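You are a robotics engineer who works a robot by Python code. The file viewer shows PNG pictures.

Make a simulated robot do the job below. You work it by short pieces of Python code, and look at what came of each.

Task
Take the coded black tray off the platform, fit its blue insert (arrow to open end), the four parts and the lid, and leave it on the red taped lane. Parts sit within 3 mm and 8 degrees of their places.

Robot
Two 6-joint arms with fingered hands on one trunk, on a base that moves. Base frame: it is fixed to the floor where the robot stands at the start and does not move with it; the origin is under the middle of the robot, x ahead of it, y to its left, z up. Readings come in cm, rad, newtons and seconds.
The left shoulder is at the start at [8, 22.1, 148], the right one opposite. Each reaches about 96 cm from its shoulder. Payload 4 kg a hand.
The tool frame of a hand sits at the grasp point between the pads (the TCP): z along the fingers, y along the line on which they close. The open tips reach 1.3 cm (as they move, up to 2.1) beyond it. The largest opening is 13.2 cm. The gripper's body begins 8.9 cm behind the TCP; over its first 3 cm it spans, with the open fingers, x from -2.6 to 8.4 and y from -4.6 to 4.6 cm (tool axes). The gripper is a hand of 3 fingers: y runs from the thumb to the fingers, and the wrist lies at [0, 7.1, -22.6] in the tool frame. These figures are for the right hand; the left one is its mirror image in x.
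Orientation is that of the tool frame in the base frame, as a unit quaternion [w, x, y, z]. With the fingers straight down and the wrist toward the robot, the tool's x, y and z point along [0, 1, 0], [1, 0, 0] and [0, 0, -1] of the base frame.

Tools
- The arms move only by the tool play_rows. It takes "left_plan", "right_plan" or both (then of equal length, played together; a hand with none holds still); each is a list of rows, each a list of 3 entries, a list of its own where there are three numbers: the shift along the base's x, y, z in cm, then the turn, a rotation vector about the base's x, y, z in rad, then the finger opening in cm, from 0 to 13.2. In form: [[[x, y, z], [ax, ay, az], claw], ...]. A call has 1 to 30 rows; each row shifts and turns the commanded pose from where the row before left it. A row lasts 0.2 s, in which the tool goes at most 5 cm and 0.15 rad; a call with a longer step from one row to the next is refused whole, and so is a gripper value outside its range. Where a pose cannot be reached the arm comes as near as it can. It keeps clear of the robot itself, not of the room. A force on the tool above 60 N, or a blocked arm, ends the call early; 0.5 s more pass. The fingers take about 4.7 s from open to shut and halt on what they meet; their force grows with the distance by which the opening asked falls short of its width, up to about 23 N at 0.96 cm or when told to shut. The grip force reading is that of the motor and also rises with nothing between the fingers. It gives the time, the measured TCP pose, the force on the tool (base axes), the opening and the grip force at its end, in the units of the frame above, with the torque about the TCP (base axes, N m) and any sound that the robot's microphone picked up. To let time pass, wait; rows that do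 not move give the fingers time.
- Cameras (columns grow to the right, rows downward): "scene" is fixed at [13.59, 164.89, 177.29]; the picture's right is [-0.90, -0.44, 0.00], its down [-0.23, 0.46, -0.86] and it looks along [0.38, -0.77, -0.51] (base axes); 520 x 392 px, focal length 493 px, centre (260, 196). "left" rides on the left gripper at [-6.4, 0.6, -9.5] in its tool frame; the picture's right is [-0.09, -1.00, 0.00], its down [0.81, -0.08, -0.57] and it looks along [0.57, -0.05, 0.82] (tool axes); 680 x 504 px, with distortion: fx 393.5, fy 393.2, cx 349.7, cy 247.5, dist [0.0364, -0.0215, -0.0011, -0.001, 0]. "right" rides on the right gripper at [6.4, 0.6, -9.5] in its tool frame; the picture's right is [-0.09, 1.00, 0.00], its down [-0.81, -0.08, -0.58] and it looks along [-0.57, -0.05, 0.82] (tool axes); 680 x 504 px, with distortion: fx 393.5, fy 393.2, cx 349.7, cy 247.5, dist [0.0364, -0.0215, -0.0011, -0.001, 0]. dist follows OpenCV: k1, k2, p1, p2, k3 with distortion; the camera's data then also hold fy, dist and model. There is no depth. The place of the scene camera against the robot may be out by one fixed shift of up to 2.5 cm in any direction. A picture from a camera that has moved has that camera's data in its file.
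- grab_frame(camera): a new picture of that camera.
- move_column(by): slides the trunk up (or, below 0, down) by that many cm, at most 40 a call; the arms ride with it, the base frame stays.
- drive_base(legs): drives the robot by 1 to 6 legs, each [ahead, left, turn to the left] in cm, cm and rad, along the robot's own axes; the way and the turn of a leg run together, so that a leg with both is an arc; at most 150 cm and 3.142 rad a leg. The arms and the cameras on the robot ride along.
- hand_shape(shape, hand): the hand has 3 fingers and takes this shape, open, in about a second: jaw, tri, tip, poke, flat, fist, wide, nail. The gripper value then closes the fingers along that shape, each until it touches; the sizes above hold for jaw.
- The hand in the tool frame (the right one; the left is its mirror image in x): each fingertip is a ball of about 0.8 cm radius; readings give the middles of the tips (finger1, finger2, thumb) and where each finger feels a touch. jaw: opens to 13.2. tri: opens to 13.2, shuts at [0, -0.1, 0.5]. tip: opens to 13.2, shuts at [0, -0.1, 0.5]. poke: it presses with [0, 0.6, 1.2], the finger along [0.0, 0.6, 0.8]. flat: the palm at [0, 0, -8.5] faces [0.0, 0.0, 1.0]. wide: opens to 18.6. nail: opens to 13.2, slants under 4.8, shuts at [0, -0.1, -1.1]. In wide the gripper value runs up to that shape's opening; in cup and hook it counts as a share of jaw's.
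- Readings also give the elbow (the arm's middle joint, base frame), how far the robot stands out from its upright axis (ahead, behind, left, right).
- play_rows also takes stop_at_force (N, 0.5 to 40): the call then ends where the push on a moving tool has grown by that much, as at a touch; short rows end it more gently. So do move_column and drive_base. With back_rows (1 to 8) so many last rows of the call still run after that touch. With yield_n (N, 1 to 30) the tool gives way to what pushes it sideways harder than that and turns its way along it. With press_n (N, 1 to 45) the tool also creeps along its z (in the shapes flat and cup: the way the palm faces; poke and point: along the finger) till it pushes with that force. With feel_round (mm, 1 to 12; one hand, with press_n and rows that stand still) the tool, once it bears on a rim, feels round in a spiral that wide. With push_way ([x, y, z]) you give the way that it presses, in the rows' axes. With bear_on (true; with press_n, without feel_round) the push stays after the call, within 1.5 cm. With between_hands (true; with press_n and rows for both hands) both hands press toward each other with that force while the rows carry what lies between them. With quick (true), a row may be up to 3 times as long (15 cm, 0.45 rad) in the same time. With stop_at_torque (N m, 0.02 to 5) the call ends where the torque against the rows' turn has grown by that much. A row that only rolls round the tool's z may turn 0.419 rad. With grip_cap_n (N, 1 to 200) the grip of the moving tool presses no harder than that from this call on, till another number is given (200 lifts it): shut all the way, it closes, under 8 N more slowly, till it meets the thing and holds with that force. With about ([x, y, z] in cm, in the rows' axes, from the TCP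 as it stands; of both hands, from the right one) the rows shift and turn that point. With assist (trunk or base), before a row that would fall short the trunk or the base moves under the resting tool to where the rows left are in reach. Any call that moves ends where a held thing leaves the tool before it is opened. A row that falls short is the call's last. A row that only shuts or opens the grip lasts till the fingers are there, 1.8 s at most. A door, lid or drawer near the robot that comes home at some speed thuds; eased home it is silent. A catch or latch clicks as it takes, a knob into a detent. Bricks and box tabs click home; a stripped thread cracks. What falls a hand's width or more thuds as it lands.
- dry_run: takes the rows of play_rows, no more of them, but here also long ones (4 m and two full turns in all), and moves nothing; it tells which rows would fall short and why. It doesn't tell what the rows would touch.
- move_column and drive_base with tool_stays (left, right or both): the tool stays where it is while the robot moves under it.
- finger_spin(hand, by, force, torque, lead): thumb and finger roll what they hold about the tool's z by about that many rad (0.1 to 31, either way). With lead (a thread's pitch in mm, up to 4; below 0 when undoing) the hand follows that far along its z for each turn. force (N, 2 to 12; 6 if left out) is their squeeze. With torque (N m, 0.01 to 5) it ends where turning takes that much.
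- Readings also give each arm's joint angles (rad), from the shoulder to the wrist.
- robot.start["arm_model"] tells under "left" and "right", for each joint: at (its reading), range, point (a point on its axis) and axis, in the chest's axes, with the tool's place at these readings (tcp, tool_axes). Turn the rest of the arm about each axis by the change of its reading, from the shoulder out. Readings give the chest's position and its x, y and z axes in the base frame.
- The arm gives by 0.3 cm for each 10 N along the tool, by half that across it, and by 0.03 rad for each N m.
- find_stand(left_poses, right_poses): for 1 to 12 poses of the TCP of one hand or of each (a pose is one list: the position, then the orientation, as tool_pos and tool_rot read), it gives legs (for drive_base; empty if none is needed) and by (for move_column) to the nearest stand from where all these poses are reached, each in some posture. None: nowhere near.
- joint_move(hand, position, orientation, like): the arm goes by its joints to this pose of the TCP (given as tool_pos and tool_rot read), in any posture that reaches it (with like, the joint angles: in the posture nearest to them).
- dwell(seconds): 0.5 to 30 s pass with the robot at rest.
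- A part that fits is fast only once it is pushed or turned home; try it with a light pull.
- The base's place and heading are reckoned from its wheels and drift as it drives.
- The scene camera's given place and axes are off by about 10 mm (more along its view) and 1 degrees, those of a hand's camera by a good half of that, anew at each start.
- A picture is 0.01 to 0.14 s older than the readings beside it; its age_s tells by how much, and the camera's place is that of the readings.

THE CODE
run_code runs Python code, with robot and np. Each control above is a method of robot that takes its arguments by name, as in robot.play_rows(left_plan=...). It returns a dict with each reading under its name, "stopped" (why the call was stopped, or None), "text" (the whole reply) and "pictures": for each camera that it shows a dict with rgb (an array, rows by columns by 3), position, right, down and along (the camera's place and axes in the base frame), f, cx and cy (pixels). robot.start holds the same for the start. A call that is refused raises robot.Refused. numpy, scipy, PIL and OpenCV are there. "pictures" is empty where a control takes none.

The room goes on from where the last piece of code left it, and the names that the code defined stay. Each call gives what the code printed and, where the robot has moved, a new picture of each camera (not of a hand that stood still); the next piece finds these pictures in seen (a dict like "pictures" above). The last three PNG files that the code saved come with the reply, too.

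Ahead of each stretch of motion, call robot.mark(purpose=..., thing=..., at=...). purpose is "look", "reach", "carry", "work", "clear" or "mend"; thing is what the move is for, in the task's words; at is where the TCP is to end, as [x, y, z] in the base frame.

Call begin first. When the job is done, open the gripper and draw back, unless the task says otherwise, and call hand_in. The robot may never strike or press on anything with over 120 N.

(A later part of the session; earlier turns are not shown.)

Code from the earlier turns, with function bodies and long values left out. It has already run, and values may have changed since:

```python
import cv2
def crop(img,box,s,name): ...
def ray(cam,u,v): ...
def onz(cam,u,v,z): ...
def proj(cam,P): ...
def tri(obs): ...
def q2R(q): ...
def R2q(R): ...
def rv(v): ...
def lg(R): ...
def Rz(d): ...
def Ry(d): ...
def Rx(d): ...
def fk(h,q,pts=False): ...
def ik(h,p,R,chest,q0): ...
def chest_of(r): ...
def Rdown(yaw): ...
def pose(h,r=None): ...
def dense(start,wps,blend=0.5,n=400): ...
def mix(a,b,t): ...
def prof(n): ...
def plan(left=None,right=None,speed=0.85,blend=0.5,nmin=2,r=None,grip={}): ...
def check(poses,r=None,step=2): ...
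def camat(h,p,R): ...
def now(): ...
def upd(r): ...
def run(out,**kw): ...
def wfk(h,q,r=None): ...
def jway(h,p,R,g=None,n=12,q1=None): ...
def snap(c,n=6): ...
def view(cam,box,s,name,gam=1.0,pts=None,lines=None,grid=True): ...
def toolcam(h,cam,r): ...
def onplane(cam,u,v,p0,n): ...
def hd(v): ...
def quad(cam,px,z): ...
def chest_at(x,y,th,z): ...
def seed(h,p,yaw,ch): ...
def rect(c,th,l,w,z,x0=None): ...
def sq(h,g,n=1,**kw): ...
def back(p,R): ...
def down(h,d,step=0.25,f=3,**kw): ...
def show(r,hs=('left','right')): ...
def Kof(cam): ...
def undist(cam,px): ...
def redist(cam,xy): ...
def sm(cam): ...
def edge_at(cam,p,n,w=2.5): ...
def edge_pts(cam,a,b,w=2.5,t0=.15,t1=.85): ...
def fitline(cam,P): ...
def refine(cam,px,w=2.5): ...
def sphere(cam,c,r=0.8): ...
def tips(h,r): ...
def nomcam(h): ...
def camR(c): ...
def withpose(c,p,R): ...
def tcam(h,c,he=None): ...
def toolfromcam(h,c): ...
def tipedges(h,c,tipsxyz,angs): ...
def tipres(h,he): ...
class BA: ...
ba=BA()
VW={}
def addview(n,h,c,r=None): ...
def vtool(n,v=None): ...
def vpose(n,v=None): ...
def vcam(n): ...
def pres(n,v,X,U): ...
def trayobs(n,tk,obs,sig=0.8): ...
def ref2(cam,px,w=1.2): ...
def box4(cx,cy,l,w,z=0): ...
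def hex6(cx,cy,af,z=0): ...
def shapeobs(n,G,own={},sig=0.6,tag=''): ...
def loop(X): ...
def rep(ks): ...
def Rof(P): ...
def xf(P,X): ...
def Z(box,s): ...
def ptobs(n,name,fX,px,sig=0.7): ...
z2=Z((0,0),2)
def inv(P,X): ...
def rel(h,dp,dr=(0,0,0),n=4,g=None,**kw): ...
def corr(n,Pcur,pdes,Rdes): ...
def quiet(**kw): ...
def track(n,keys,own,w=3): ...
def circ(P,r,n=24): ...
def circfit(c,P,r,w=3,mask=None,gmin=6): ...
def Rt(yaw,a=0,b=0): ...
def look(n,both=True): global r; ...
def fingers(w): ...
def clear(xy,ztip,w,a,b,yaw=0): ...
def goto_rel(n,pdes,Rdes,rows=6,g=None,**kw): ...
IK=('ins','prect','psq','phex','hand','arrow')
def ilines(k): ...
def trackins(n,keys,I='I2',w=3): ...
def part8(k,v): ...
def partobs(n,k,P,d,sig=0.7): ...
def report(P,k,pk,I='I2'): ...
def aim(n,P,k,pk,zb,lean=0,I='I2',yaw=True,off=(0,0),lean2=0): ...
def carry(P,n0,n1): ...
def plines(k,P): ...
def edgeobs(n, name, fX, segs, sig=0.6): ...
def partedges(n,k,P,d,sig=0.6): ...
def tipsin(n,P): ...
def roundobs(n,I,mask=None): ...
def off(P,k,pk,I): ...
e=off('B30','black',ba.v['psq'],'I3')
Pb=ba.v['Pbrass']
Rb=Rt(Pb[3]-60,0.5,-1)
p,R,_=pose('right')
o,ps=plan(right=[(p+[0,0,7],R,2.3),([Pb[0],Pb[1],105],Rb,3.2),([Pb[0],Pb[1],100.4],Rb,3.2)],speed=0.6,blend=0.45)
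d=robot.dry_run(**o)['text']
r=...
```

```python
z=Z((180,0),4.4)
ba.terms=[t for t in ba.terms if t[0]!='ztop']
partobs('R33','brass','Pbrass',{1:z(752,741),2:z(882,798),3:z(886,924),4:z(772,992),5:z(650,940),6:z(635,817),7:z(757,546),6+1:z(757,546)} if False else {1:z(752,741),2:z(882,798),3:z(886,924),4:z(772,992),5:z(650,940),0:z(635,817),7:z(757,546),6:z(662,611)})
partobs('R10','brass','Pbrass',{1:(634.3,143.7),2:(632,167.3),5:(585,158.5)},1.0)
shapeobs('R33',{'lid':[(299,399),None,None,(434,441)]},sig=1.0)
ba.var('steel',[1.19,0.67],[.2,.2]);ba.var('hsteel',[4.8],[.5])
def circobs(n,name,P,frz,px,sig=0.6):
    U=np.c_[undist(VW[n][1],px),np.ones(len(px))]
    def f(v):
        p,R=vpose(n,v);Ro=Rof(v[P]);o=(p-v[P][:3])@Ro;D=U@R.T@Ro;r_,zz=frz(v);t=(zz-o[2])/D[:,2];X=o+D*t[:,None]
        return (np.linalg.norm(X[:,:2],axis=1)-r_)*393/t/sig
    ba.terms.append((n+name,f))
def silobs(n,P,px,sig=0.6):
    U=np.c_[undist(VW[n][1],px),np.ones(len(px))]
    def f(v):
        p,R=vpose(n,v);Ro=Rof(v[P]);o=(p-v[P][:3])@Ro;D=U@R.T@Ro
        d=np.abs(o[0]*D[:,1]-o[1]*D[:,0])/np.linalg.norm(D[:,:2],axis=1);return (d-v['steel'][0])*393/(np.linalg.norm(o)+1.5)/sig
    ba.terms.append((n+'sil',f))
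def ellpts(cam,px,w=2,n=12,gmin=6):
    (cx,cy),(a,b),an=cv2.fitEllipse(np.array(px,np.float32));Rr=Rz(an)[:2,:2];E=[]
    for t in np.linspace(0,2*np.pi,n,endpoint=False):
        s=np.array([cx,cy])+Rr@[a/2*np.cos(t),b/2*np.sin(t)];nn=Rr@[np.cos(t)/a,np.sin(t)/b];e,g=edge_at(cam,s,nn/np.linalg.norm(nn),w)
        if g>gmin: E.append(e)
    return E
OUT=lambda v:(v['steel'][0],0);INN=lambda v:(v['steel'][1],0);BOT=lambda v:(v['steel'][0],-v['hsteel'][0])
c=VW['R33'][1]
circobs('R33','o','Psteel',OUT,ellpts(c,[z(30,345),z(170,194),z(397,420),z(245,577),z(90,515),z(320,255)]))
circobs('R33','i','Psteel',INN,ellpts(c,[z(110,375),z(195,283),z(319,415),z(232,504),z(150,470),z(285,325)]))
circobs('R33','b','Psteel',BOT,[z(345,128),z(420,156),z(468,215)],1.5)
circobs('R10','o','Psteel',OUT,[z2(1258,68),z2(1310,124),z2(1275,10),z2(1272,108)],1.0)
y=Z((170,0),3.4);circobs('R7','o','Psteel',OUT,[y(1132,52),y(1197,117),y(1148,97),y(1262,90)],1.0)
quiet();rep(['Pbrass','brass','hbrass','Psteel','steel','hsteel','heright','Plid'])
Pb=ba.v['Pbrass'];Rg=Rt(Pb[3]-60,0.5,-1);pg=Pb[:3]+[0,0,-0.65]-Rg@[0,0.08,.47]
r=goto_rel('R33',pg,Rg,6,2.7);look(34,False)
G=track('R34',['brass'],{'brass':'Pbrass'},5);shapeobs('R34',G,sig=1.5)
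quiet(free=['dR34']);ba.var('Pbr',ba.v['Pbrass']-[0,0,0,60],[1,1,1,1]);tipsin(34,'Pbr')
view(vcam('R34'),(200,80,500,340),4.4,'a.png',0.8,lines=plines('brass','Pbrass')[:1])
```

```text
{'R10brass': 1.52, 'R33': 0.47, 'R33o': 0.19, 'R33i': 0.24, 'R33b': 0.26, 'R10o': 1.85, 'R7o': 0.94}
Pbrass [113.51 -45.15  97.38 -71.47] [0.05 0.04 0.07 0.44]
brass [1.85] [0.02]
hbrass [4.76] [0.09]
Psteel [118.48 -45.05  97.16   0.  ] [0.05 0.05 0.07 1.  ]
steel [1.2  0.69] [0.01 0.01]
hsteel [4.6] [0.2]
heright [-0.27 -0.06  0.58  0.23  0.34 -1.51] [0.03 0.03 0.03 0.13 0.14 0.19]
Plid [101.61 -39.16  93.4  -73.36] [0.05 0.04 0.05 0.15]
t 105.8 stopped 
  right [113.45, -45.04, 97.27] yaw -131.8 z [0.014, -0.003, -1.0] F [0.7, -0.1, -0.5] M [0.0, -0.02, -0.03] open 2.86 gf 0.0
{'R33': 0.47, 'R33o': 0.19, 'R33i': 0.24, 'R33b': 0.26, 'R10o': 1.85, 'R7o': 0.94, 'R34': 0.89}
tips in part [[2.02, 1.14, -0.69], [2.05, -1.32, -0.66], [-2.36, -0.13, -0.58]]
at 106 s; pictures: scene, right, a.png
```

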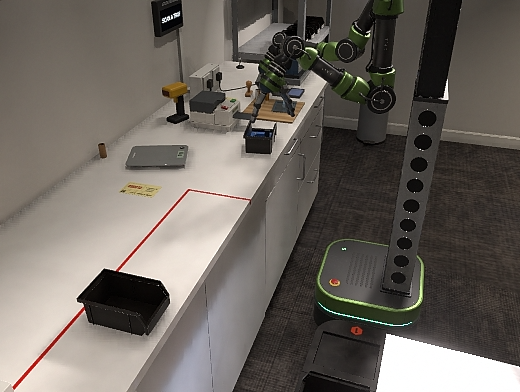

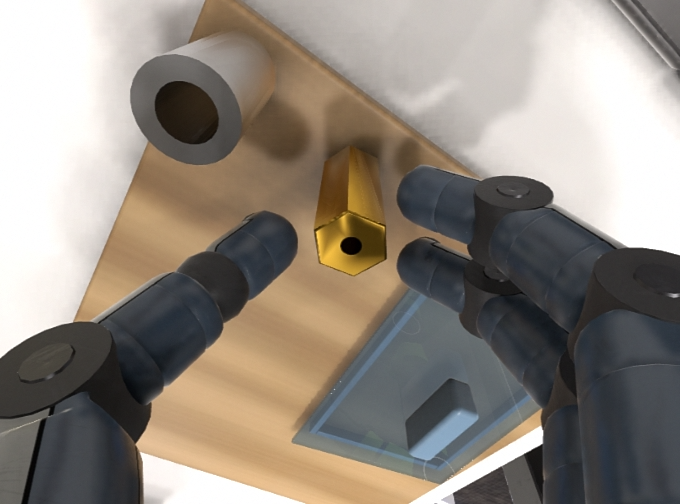

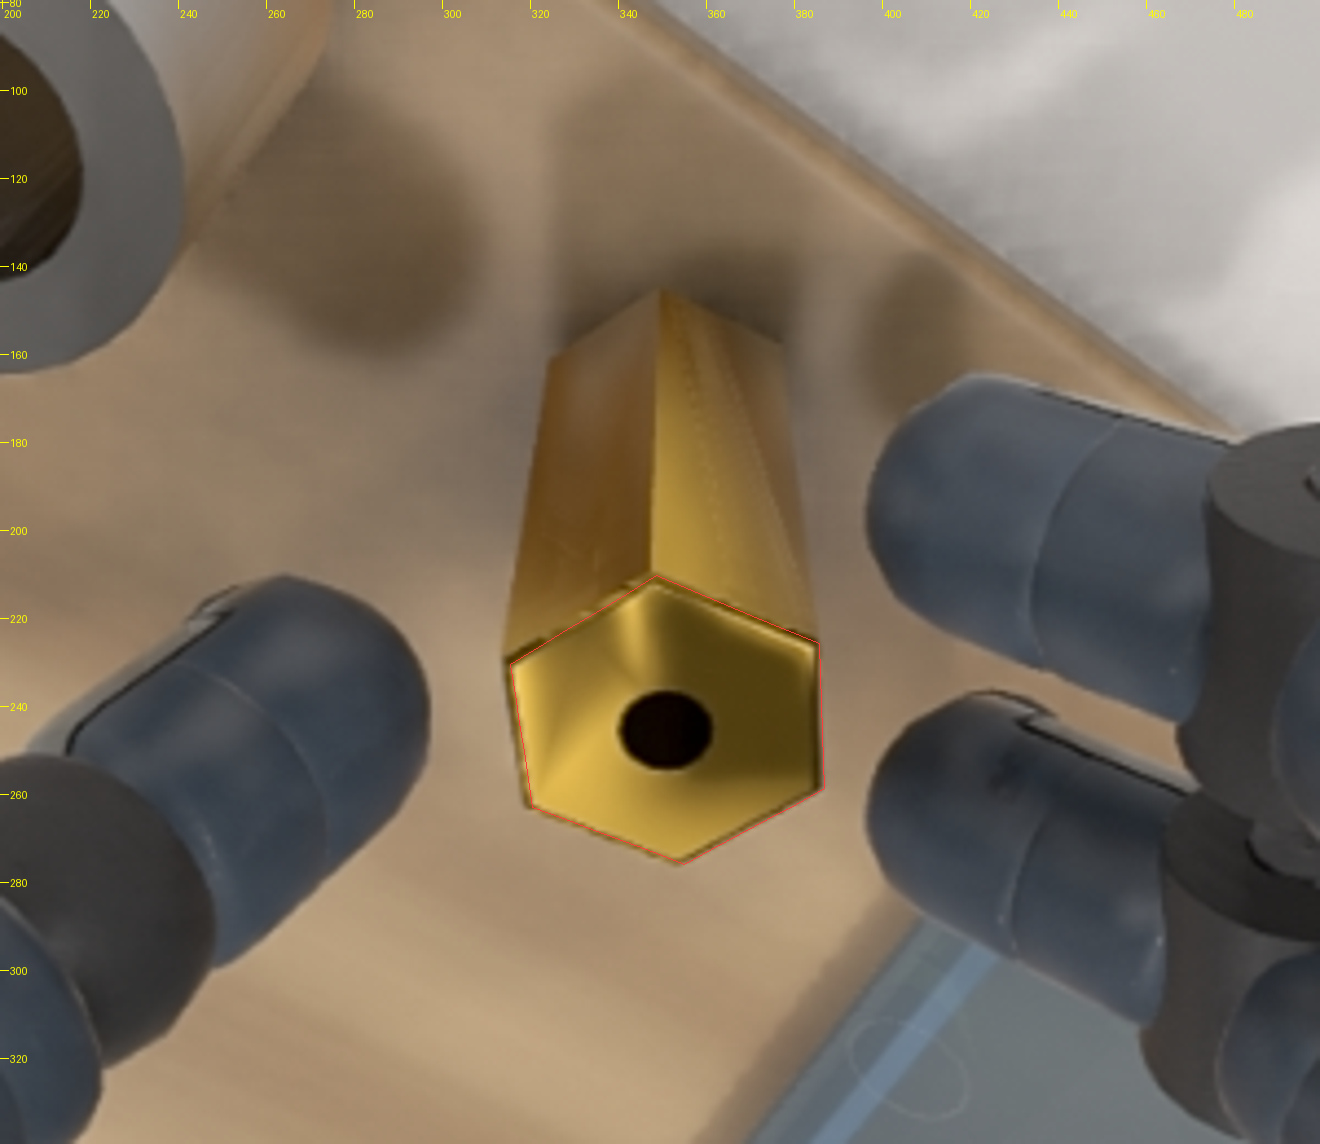

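```python
z=Z((200,80),4.4)
partobs('R34','brass','Pbrass',{7:z(662,287),6:z(551,360),8:z(782,345)})
c=VW['R34'][1]
circobs('R34','i','Psteel',INN,ellpts(c,proj(vcam('R34'),circ(ba.v['Psteel'],0.69)),4))
circobs('R34','o','Psteel',OUT,ellpts(c,proj(vcam('R34'),circ(ba.v['Psteel'],1.2)),3),1.0)
p,R,_=pose('right')
r=run({'right_plan':[[(R@[0.08,0,0]).tolist(),[0,0,0],2.3],[[0,0,0],[0,0,0],0],[[0,0,0],[0,0,0],0]]},grip_cap_n=7.5);print(r['right_fingertips'])
look(35,False)
view(vcam('R35'),(200,80,500,340),4.4,'a.png',0.8,lines=plines('brass','Pbrass')[:2])
```

```text
t 107.5 stopped 
  right [113.55, -45.11, 97.16] yaw -131.8 z [0.016, -0.004, -1.0] F [-0.6, 0.3, 0.0] M [0.0, -0.01, 0.0] open 1.39 gf 5.0
   left_mean force [-0.06, 0.29, 0.69]
   right_mean force [0.0, 0.51, 0.3]
   right_touch [[0.62, 1.03, 0.43], [-0.58, 1.1, 0.48], [0.03, -0.68, 0.39]]
[[1.14, 1.48, 0.52], [-1.18, 1.36, 0.47], [0.09, -1.33, 0.29]]
at 108 s; pictures: scene, right, a.png
```

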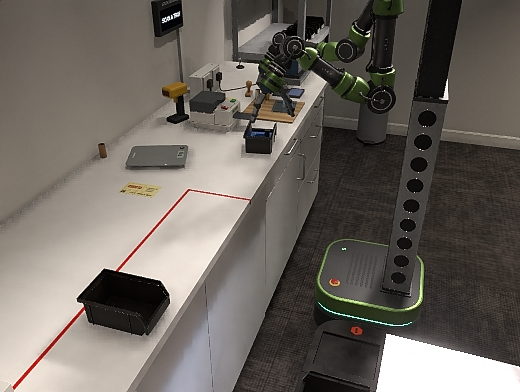

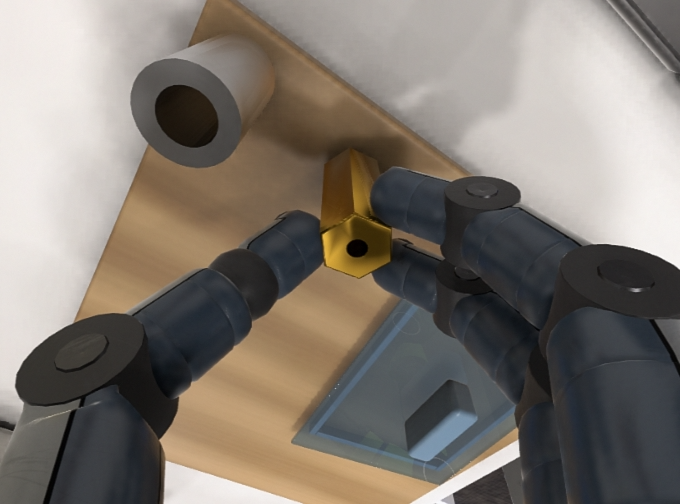

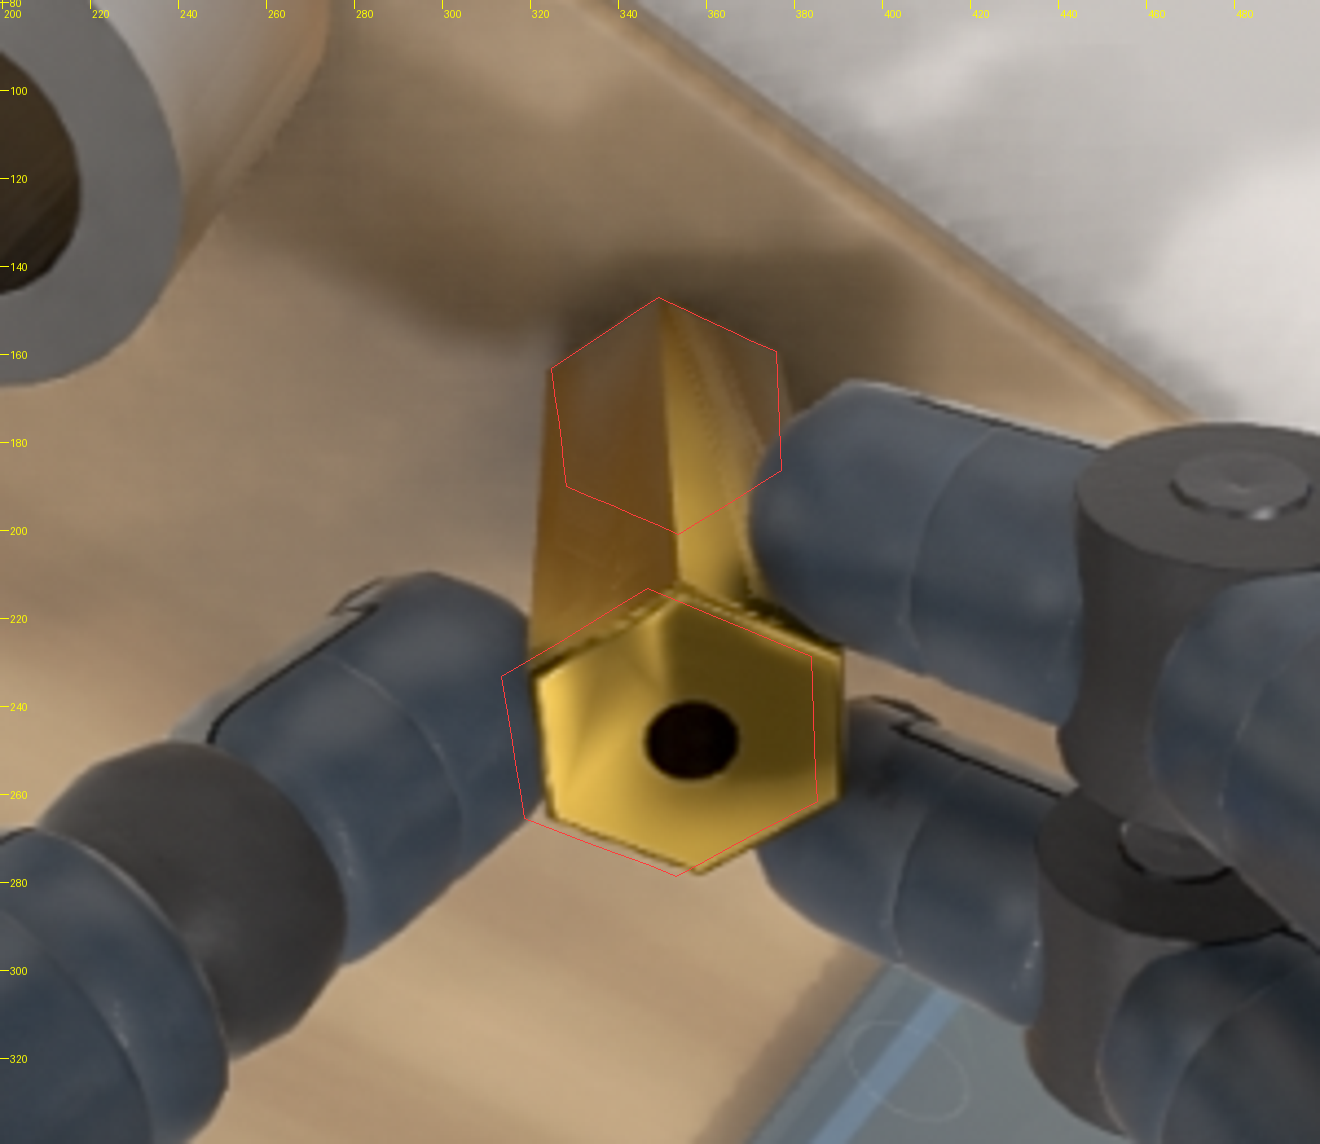

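```python
I=ba.v['I3'];tg=xf(I,[[*ba.v['phex'][:2],0]])[0]
robot.mark(purpose='carry',thing='brass hexagon part',at=[tg[0],tg[1],97.1])
r=rel('right',[0,0,1.5],n=4);print(r['right_fingertips']);look(36,False)
view(vcam('R36'),(200,80,500,340),4.4,'a.png',0.8)
```

```text
t 108.7 stopped 
  right [113.57, -45.22, 98.62] yaw -131.8 z [0.016, -0.004, -1.0] F [-0.6, -0.8, -1.5] M [0.0, -0.01, 0.02] open 1.32 gf 7.4
   right_touch [[0.58, 1.03, 0.51], [-0.61, 1.06, 0.44], [-0.05, -0.74, 0.42]]
[[1.18, 1.39, 0.48], [-1.23, 1.32, 0.47], [0.09, -1.33, 0.29]]
at 109 s; pictures: scene, right, a.png
```

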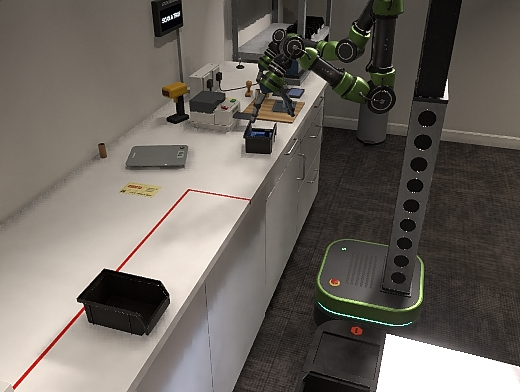

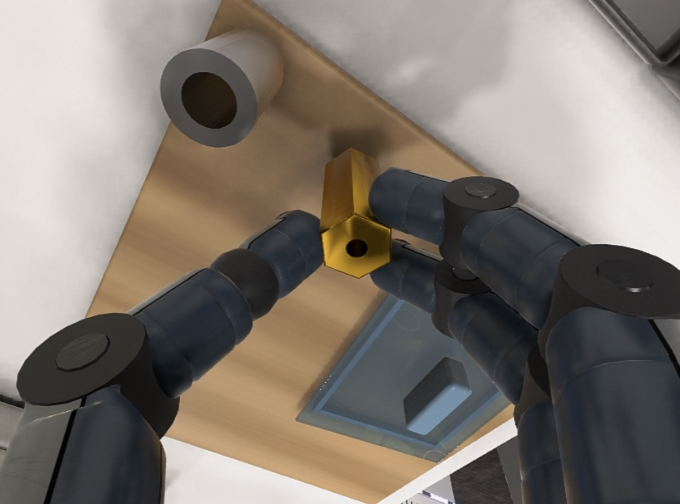

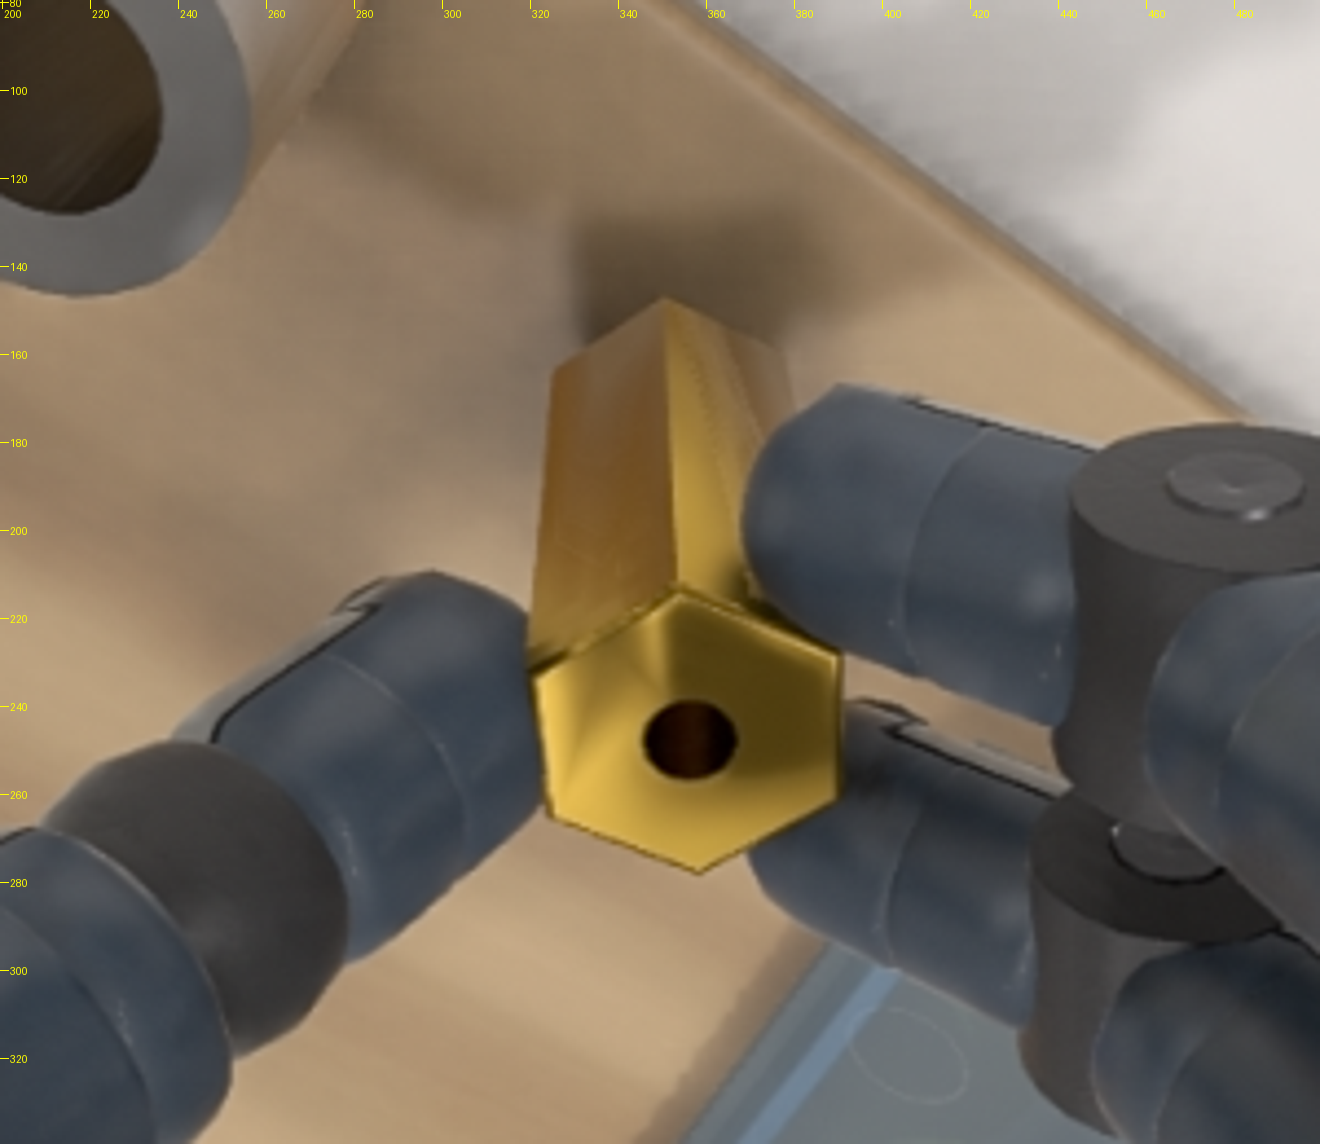

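```python
ba.var('H36',[113.4,-45.3,98.8,-131,0,0],[2,2,2,10,10,10])
partobs('R36','brass','H36',{0:z(679,584),1:z(843,652),2:z(842,799),3:z(699,876),4:z(548,818),5:z(527,668),6:z(666,295),7:z(783,353),11:z(553,369)})
quiet();rep(['H36','brass','hbrass','Psteel','hsteel'])
dp,dr=aim('R36','H36','brass',ba.v['phex'],3.6,0.7,'I3');p,R=vtool('R36');pt=p+dp;Rp=rv(dr)@R;print(pt,Rp[:,2])
o,ps=plan(right=[(p+[0,0,7],R),([pt[0],pt[1],106.5],Rp),(pt,Rp)],speed=0.6,blend=0.45);check(ps)
r=run(o);look(37)
ba.var('H37',carry(ba.v['H36'],'R36','R37'),[2,2,2,10,10,10])
view(vcam('R37'),(120,80,500,310),3.5,'a.png',0.6,lines=ilines('I3'))
view(vcam('L37'),(190,240,370,430),6.5,'b.png',0.6)
```

```text
{'R10o': 1.84, 'R7o': 1.03, 'R34': 1.02, 'R34brass': 0.47, 'R34i': 0.25, 'R34o': 0.44, 'R36brass': 0.44}
H36 [ 113.51  -45.39   98.92 -132.75   -0.25    1.58] [0.08 0.08 0.11 0.46 0.39 0.25]
brass [1.86] [0.01]
hbrass [4.72] [0.05]
Psteel [118.48 -45.07  97.16  -0.  ] [0.05 0.04 0.07 1.  ]
hsteel [4.63] [0.2]
[ 97.23  -0.89 102.36] [ 0.02 -0.   -1.  ]
right 22 rows; margins 0.74 0.68 0.57 0.53 0.50 0.49 0.48 0.47 0.47 0.48 0.53 0.58 0.58 q [-0.58  0.45  0.    1.27  0.63 -1.42  1.96]
t 114.1 stopped 
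  right [97.19, -0.74, 102.33] yaw -71.0 z [0.016, -0.001, -1.0] F [0.1, -0.1, -0.9] M [0.02, 0.0, 0.02] open 1.25 gf 7.7
   right_touch [[0.58, 1.1, 0.51], [-0.54, 0.97, 0.49], [-0.05, -0.73, 0.38]]
at 114 s; pictures: scene, right, a.png, b.png
```

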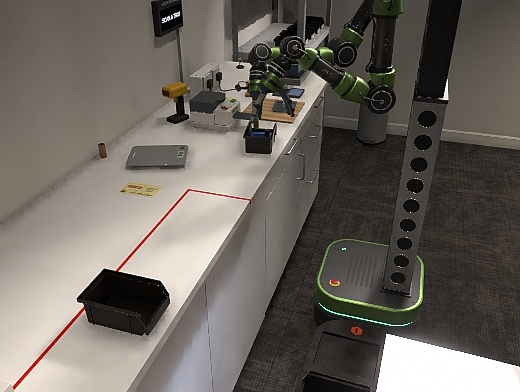

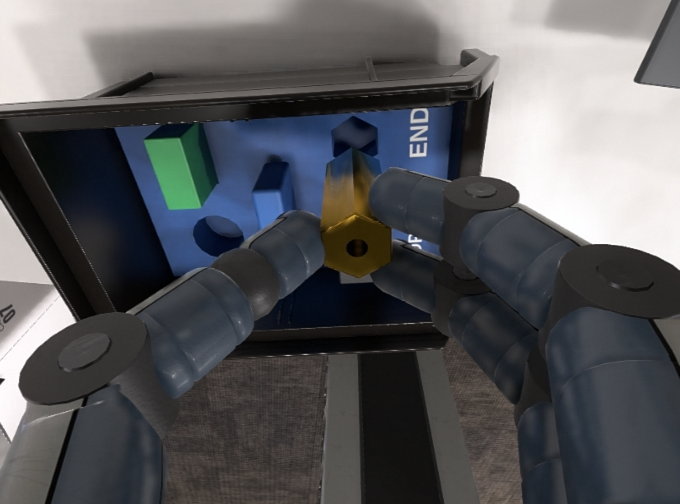

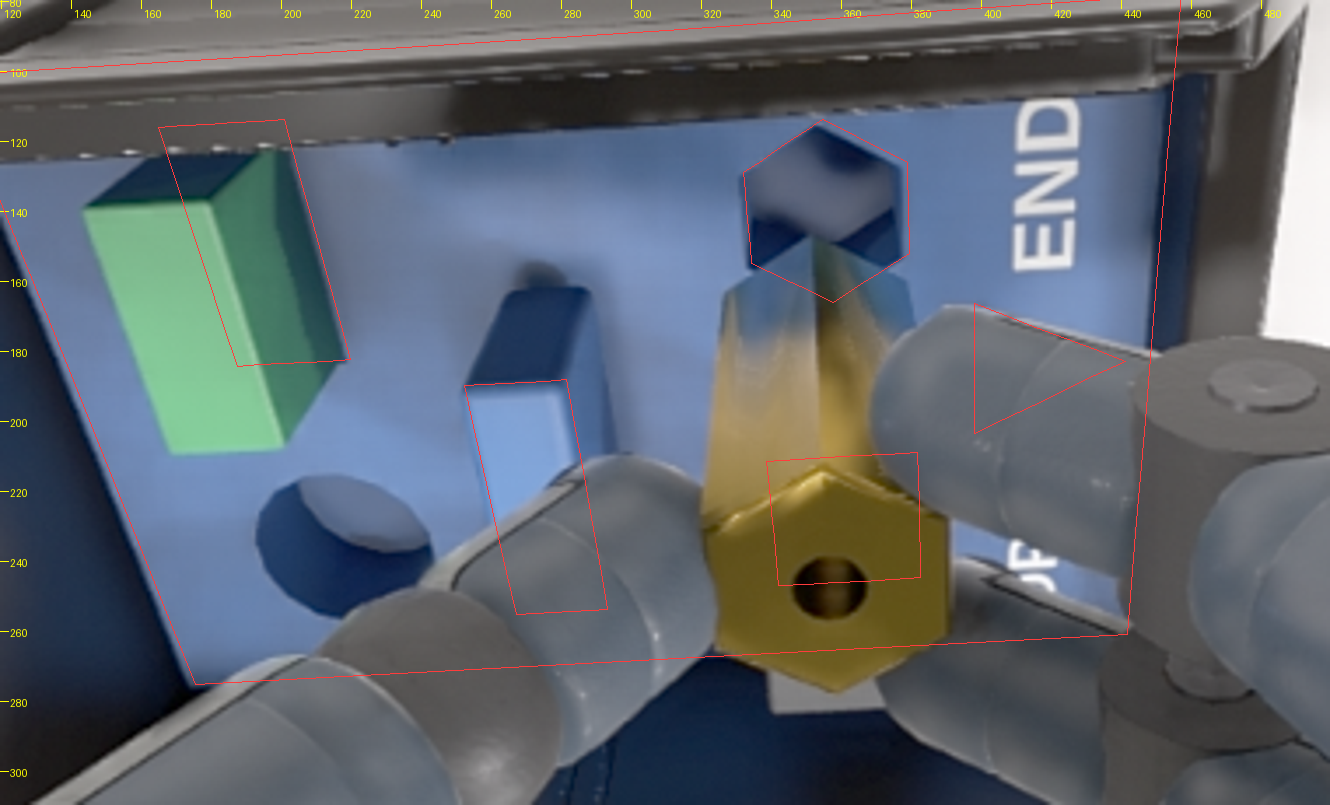

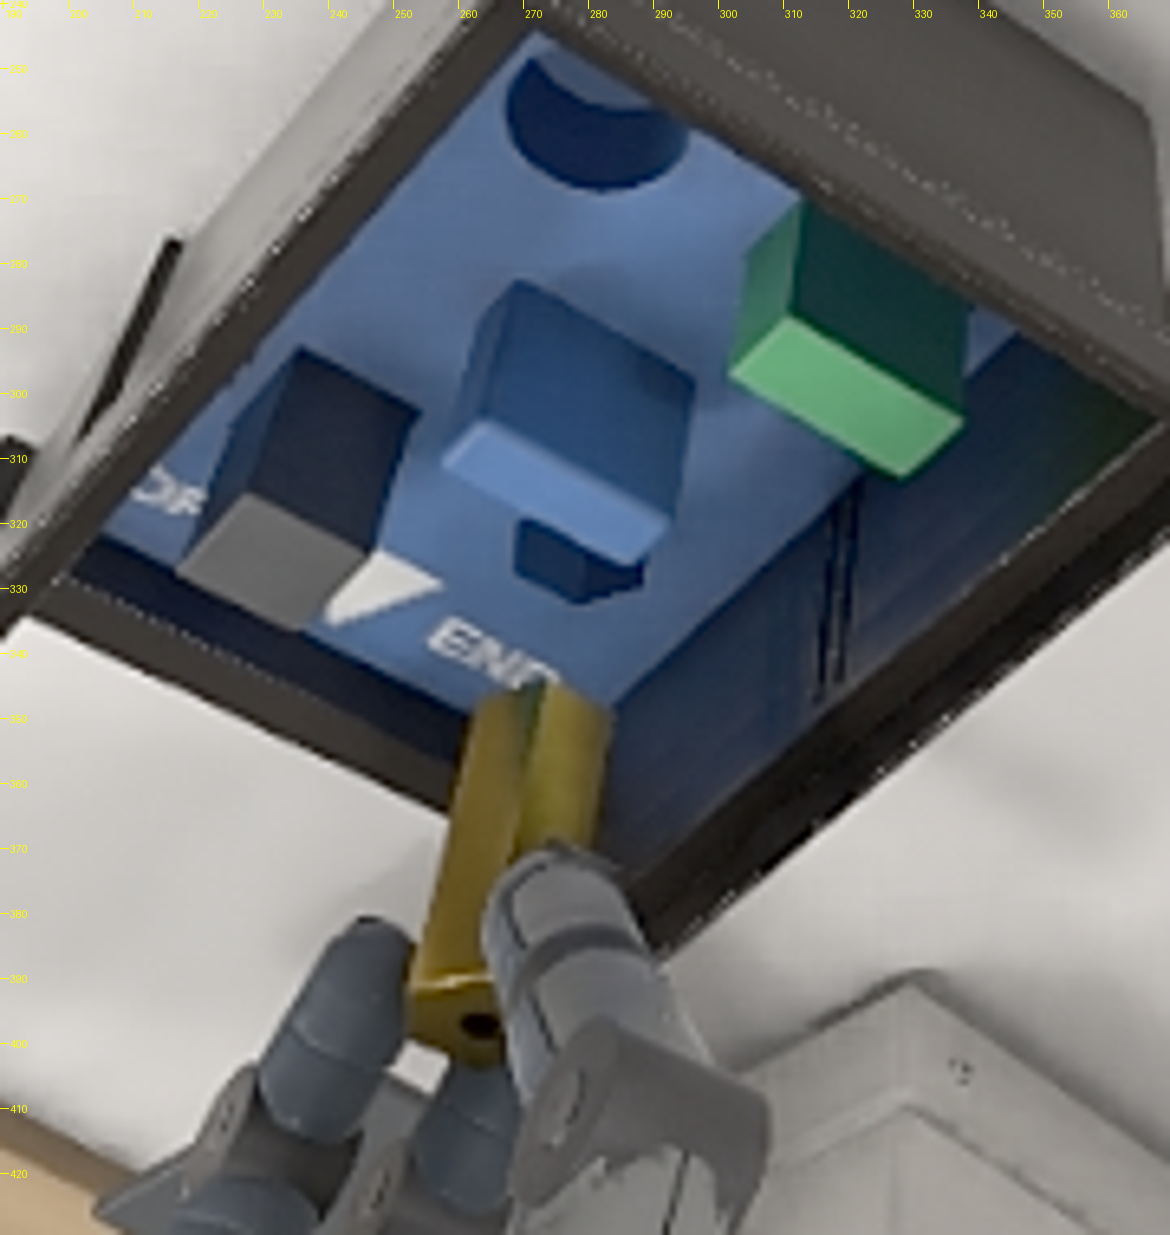

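```python
ba.var('I4',ba.v['I3'],[.15,.15,.02,.7]);ow={k:'I4' for k in IK};ow.update(green='Gs',black='Bs')
ba.var('Bs',[*xf(ba.v['I3'],[[*ba.v['psq'][:2],2.95]])[0],ba.v['I3'][3]],[1,1,1,10])
y=Z((120,80),3.5);z=Z((190,240),6.5)
shapeobs('R37',{'phex':[y(816,123),y(902,166),y(904,258),None,y(749,269),y(740,178)],'green':ref2(VW['R37'][1],[y(81,207),y(211,200),y(285,450),y(171,456)]),'ins':[None,None,None,y(189,689)]},ow,tag='j')
roundobs('R37','I4',lambda s:not(s[0]>212 and s[1]>238))
shapeobs('L37',{'phex':[z(645,582),z(579,605),z(514,577),z(519,520),None,None],'arrow':[z(446,583),z(328,626),None],'green':ref2(VW['L37'][1],[z(966,421),z(900,481),z(727,373),z(792,315)]),'black':ref2(VW['L37'][1],[z(367,558),z(296,634),z(176,571),z(248,492)])},ow,tag='j')
partobs('R37','brass','H37',{0:y(821,463),1:y(951,517),2:y(950,633),3:y(837,694),4:y(716,650),5:y(700,530),6:y(812,234),7:y(906,281),11:y(723,292)})
partobs('L37','brass','H37',{9:z(478,702),10:z(547,679),11:z(613,712),3:z(412,985)},1.0)
ptobs('L37','hole',lambda v:[v['H37'][:3]],[z(480,1023)],0.5);ptobs('R37','hole',lambda v:[v['H37'][:3]],[y(829.5,588)],0.5)
quiet();rep(['H37','I4','brass','hbrass']);report('H37','brass',ba.v['phex'],'I4')
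print('green',inv(ba.v['I4'],ba.v['Gs'][:3]),'black',inv(ba.v['I4'],ba.v['Bs'][:3]))
dp,dr=aim('R37','H37','brass',ba.v['phex'],0.5,0.7,'I4');print(dp,np.degrees(dr))
```

```text
round 1.269 27 0.009
{'R37j': 0.5, 'R37round': 0.43, 'L37j': 0.48, 'R37brass': 0.5, 'L37brass': 0.48, 'L37hole': 0.74, 'R37hole': 1.04}
H37 [ 97.28  -0.93 102.5  -71.64   0.13   0.48] [0.06 0.06 0.04 0.46 0.31 0.24]
I4 [ 94.26   1.18  94.33 -71.74] [0.06 0.06 0.02 0.17]
brass [1.86] [0.01]
hbrass [4.7] [0.04]
bottom off [-0.1  -0.05  3.47] top off [-0.06 -0.06  8.17] yaw off 0.1
green [-4.14  2.19  2.45] black [ 2.85 -2.37  3.09]
[ 0.09 -0.09 -2.97] [ 0.16  0.19 -0.1 ]
at 114 s; pictures: none, as the robot has not moved
```

```python
r=rel('right',dp*[.5,.5,1],dr*0,7);look(38)
ba.var('H38',carry(ba.v['H37'],'R37','R38'),[2,2,2,10,10,10])
view(vcam('R38'),(90,100,490,330),3.4,'a.png',0.6)
view(vcam('L38'),(190,240,370,430),6.5,'b.png',0.6)
```

```text
t 115.9 stopped 
  right [97.33, -0.82, 99.4] yaw -70.8 z [0.016, -0.001, -1.0] F [0.5, 0.2, -0.9] M [0.04, 0.01, -0.04] open 1.25 gf 7.1
   right_touch [[0.58, 1.15, 0.46], [-0.56, 1.01, 0.56], [-0.08, -0.72, 0.4]]
at 116 s; pictures: scene, right, a.png, b.png
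```

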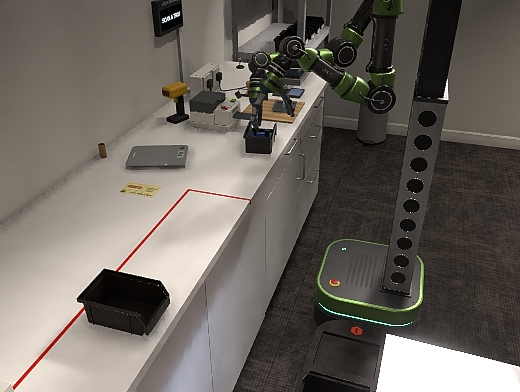

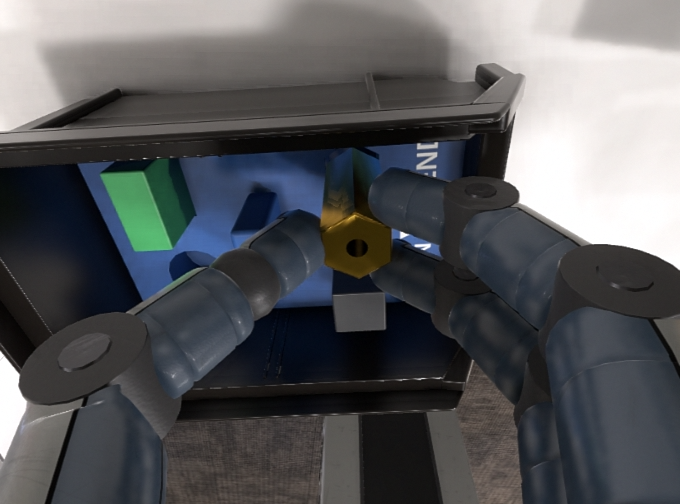

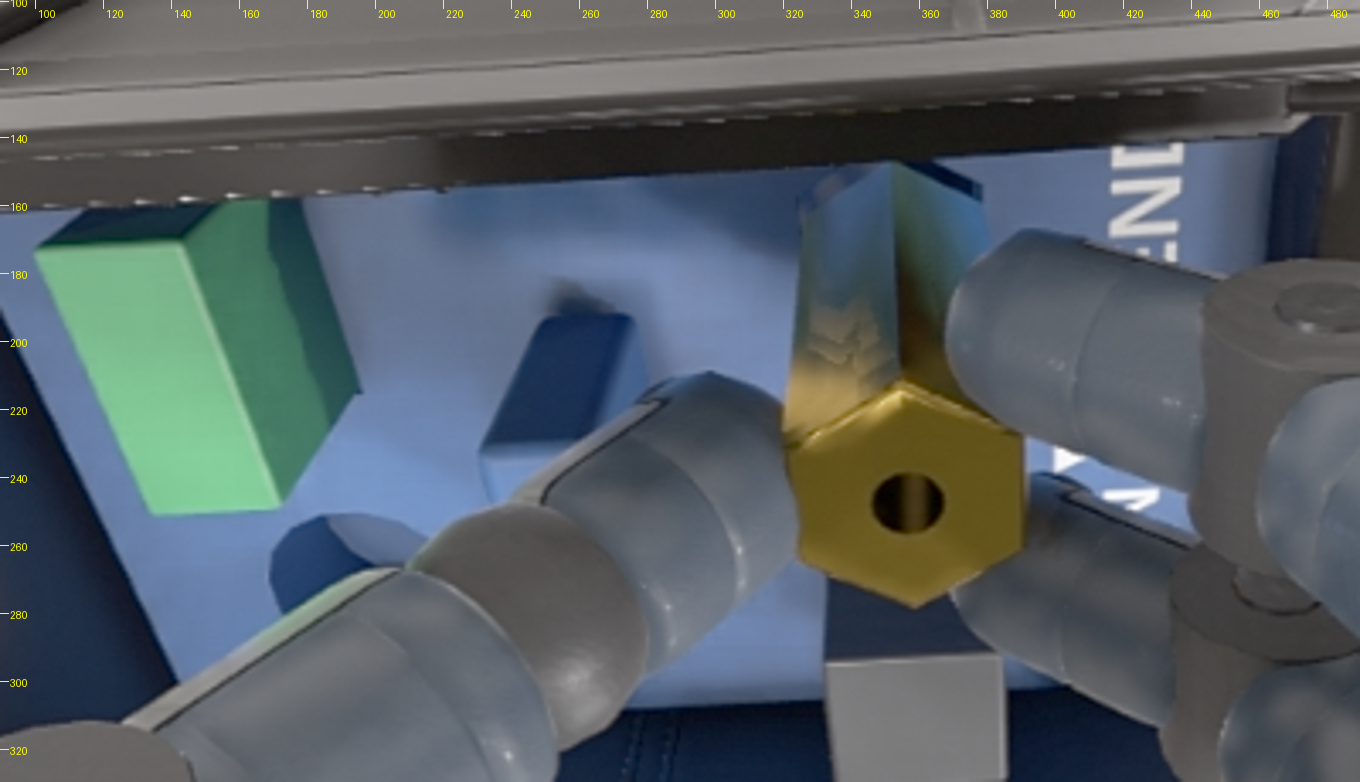

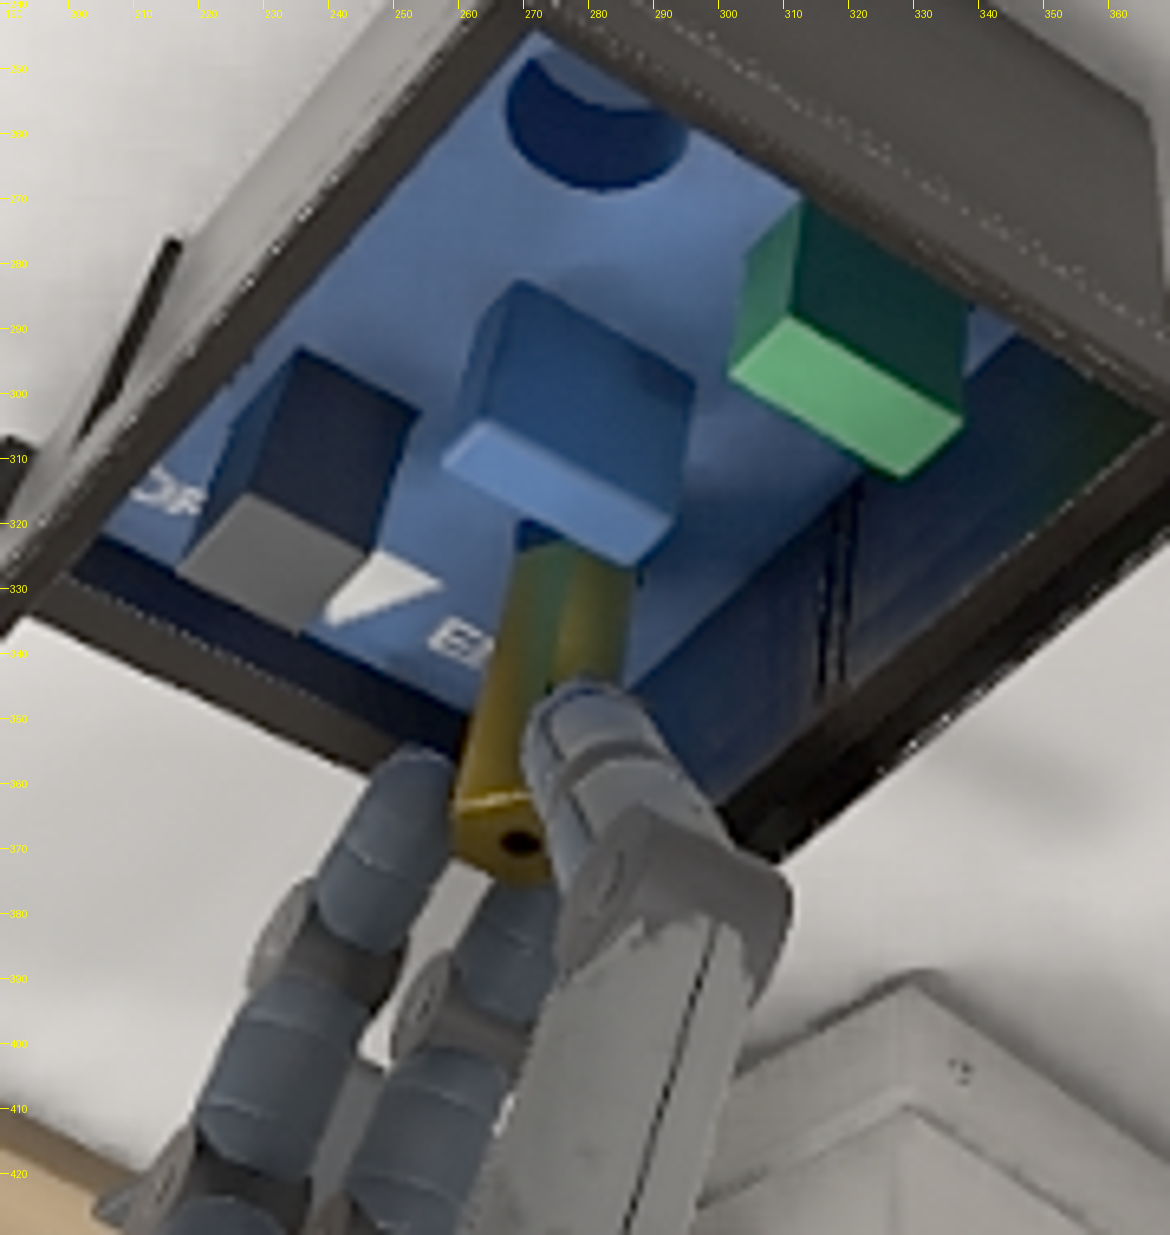

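```python
y=Z((90,100),3.4)
shapeobs('R38',{'phex':[None,y(983,184),None,None,None,y(798,199)],'green':ref2(VW['R38'][1],[y(33,248),y(186,238),y(284,508),y(152,517)]),'prect':[None,None,y(362,392),None],'black':ref2(VW['R38'][1],[y(824,661),y(1003,652),(386,329.5),(335.5,332)])},ow,tag='j')
shapeobs('L38',{'phex':[z(645,582),None,None,z(519,520),None,None],'arrow':[z(446,583),z(328,626),None],'green':ref2(VW['L38'][1],[z(966,421),z(900,481),z(727,373),z(792,315)]),'black':ref2(VW['L38'][1],[z(367,558),z(296,634),z(176,571),z(248,492)])},ow,tag='j')
partobs('R38','brass','H38',{0:y(902,378),1:y(1027,433),2:y(1026,547),3:y(915,609),4:y(796,562),5:y(783,443),6:y(891,161),7:y(983,201),11:y(803,214)})
partobs('L38','brass','H38',{9:z(517,550),3:z(455,805)},1.0)
ptobs('L38','hole',lambda v:[v['H38'][:3]],[z(520,843)],0.5);ptobs('R38','hole',lambda v:[v['H38'][:3]],[y(908.5,503)],0.5)
quiet();report('H38','brass',ba.v['phex'],'I4');print('green',inv(ba.v['I4'],ba.v['Gs'][:3]),'black',inv(ba.v['I4'],ba.v['Bs'][:3]))
e=off('H38','brass',ba.v['phex'],'I4')
if np.linalg.norm(e[:2])<0.06:
    r=down('right',e[2]+2.15,0.22,2.5);look(39)
    view(vcam('R39'),(90,100,490,380),3.4,'a.png',0.6)
    view(vcam('L39'),(190,240,370,430),6.5,'b.png',0.6)
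```

```text
{'R37hole': 1.01, 'R38j': 0.76, 'L38j': 0.47, 'R38brass': 0.73, 'L38brass': 0.47, 'L38hole': 0.63, 'R38hole': 1.42}
bottom off [0.03 0.05 0.57] top off [0.08 0.05 5.29] yaw off -0.3
green [-4.14  2.19  2.46] black [ 2.99 -2.31  2.95]
t 118.9 stopped 
  right [97.28, -0.92, 96.81] yaw -70.9 z [0.018, -0.001, -1.0] F [1.0, 0.6, 0.7] M [0.01, -0.01, -0.02] open 1.25 gf 6.9
   right_touch [[0.68, 1.15, 0.52], [-0.58, 1.0, 0.47], [0.0, -0.8, 0.28]]
at 119 s; pictures: scene, right, a.png, b.png
```

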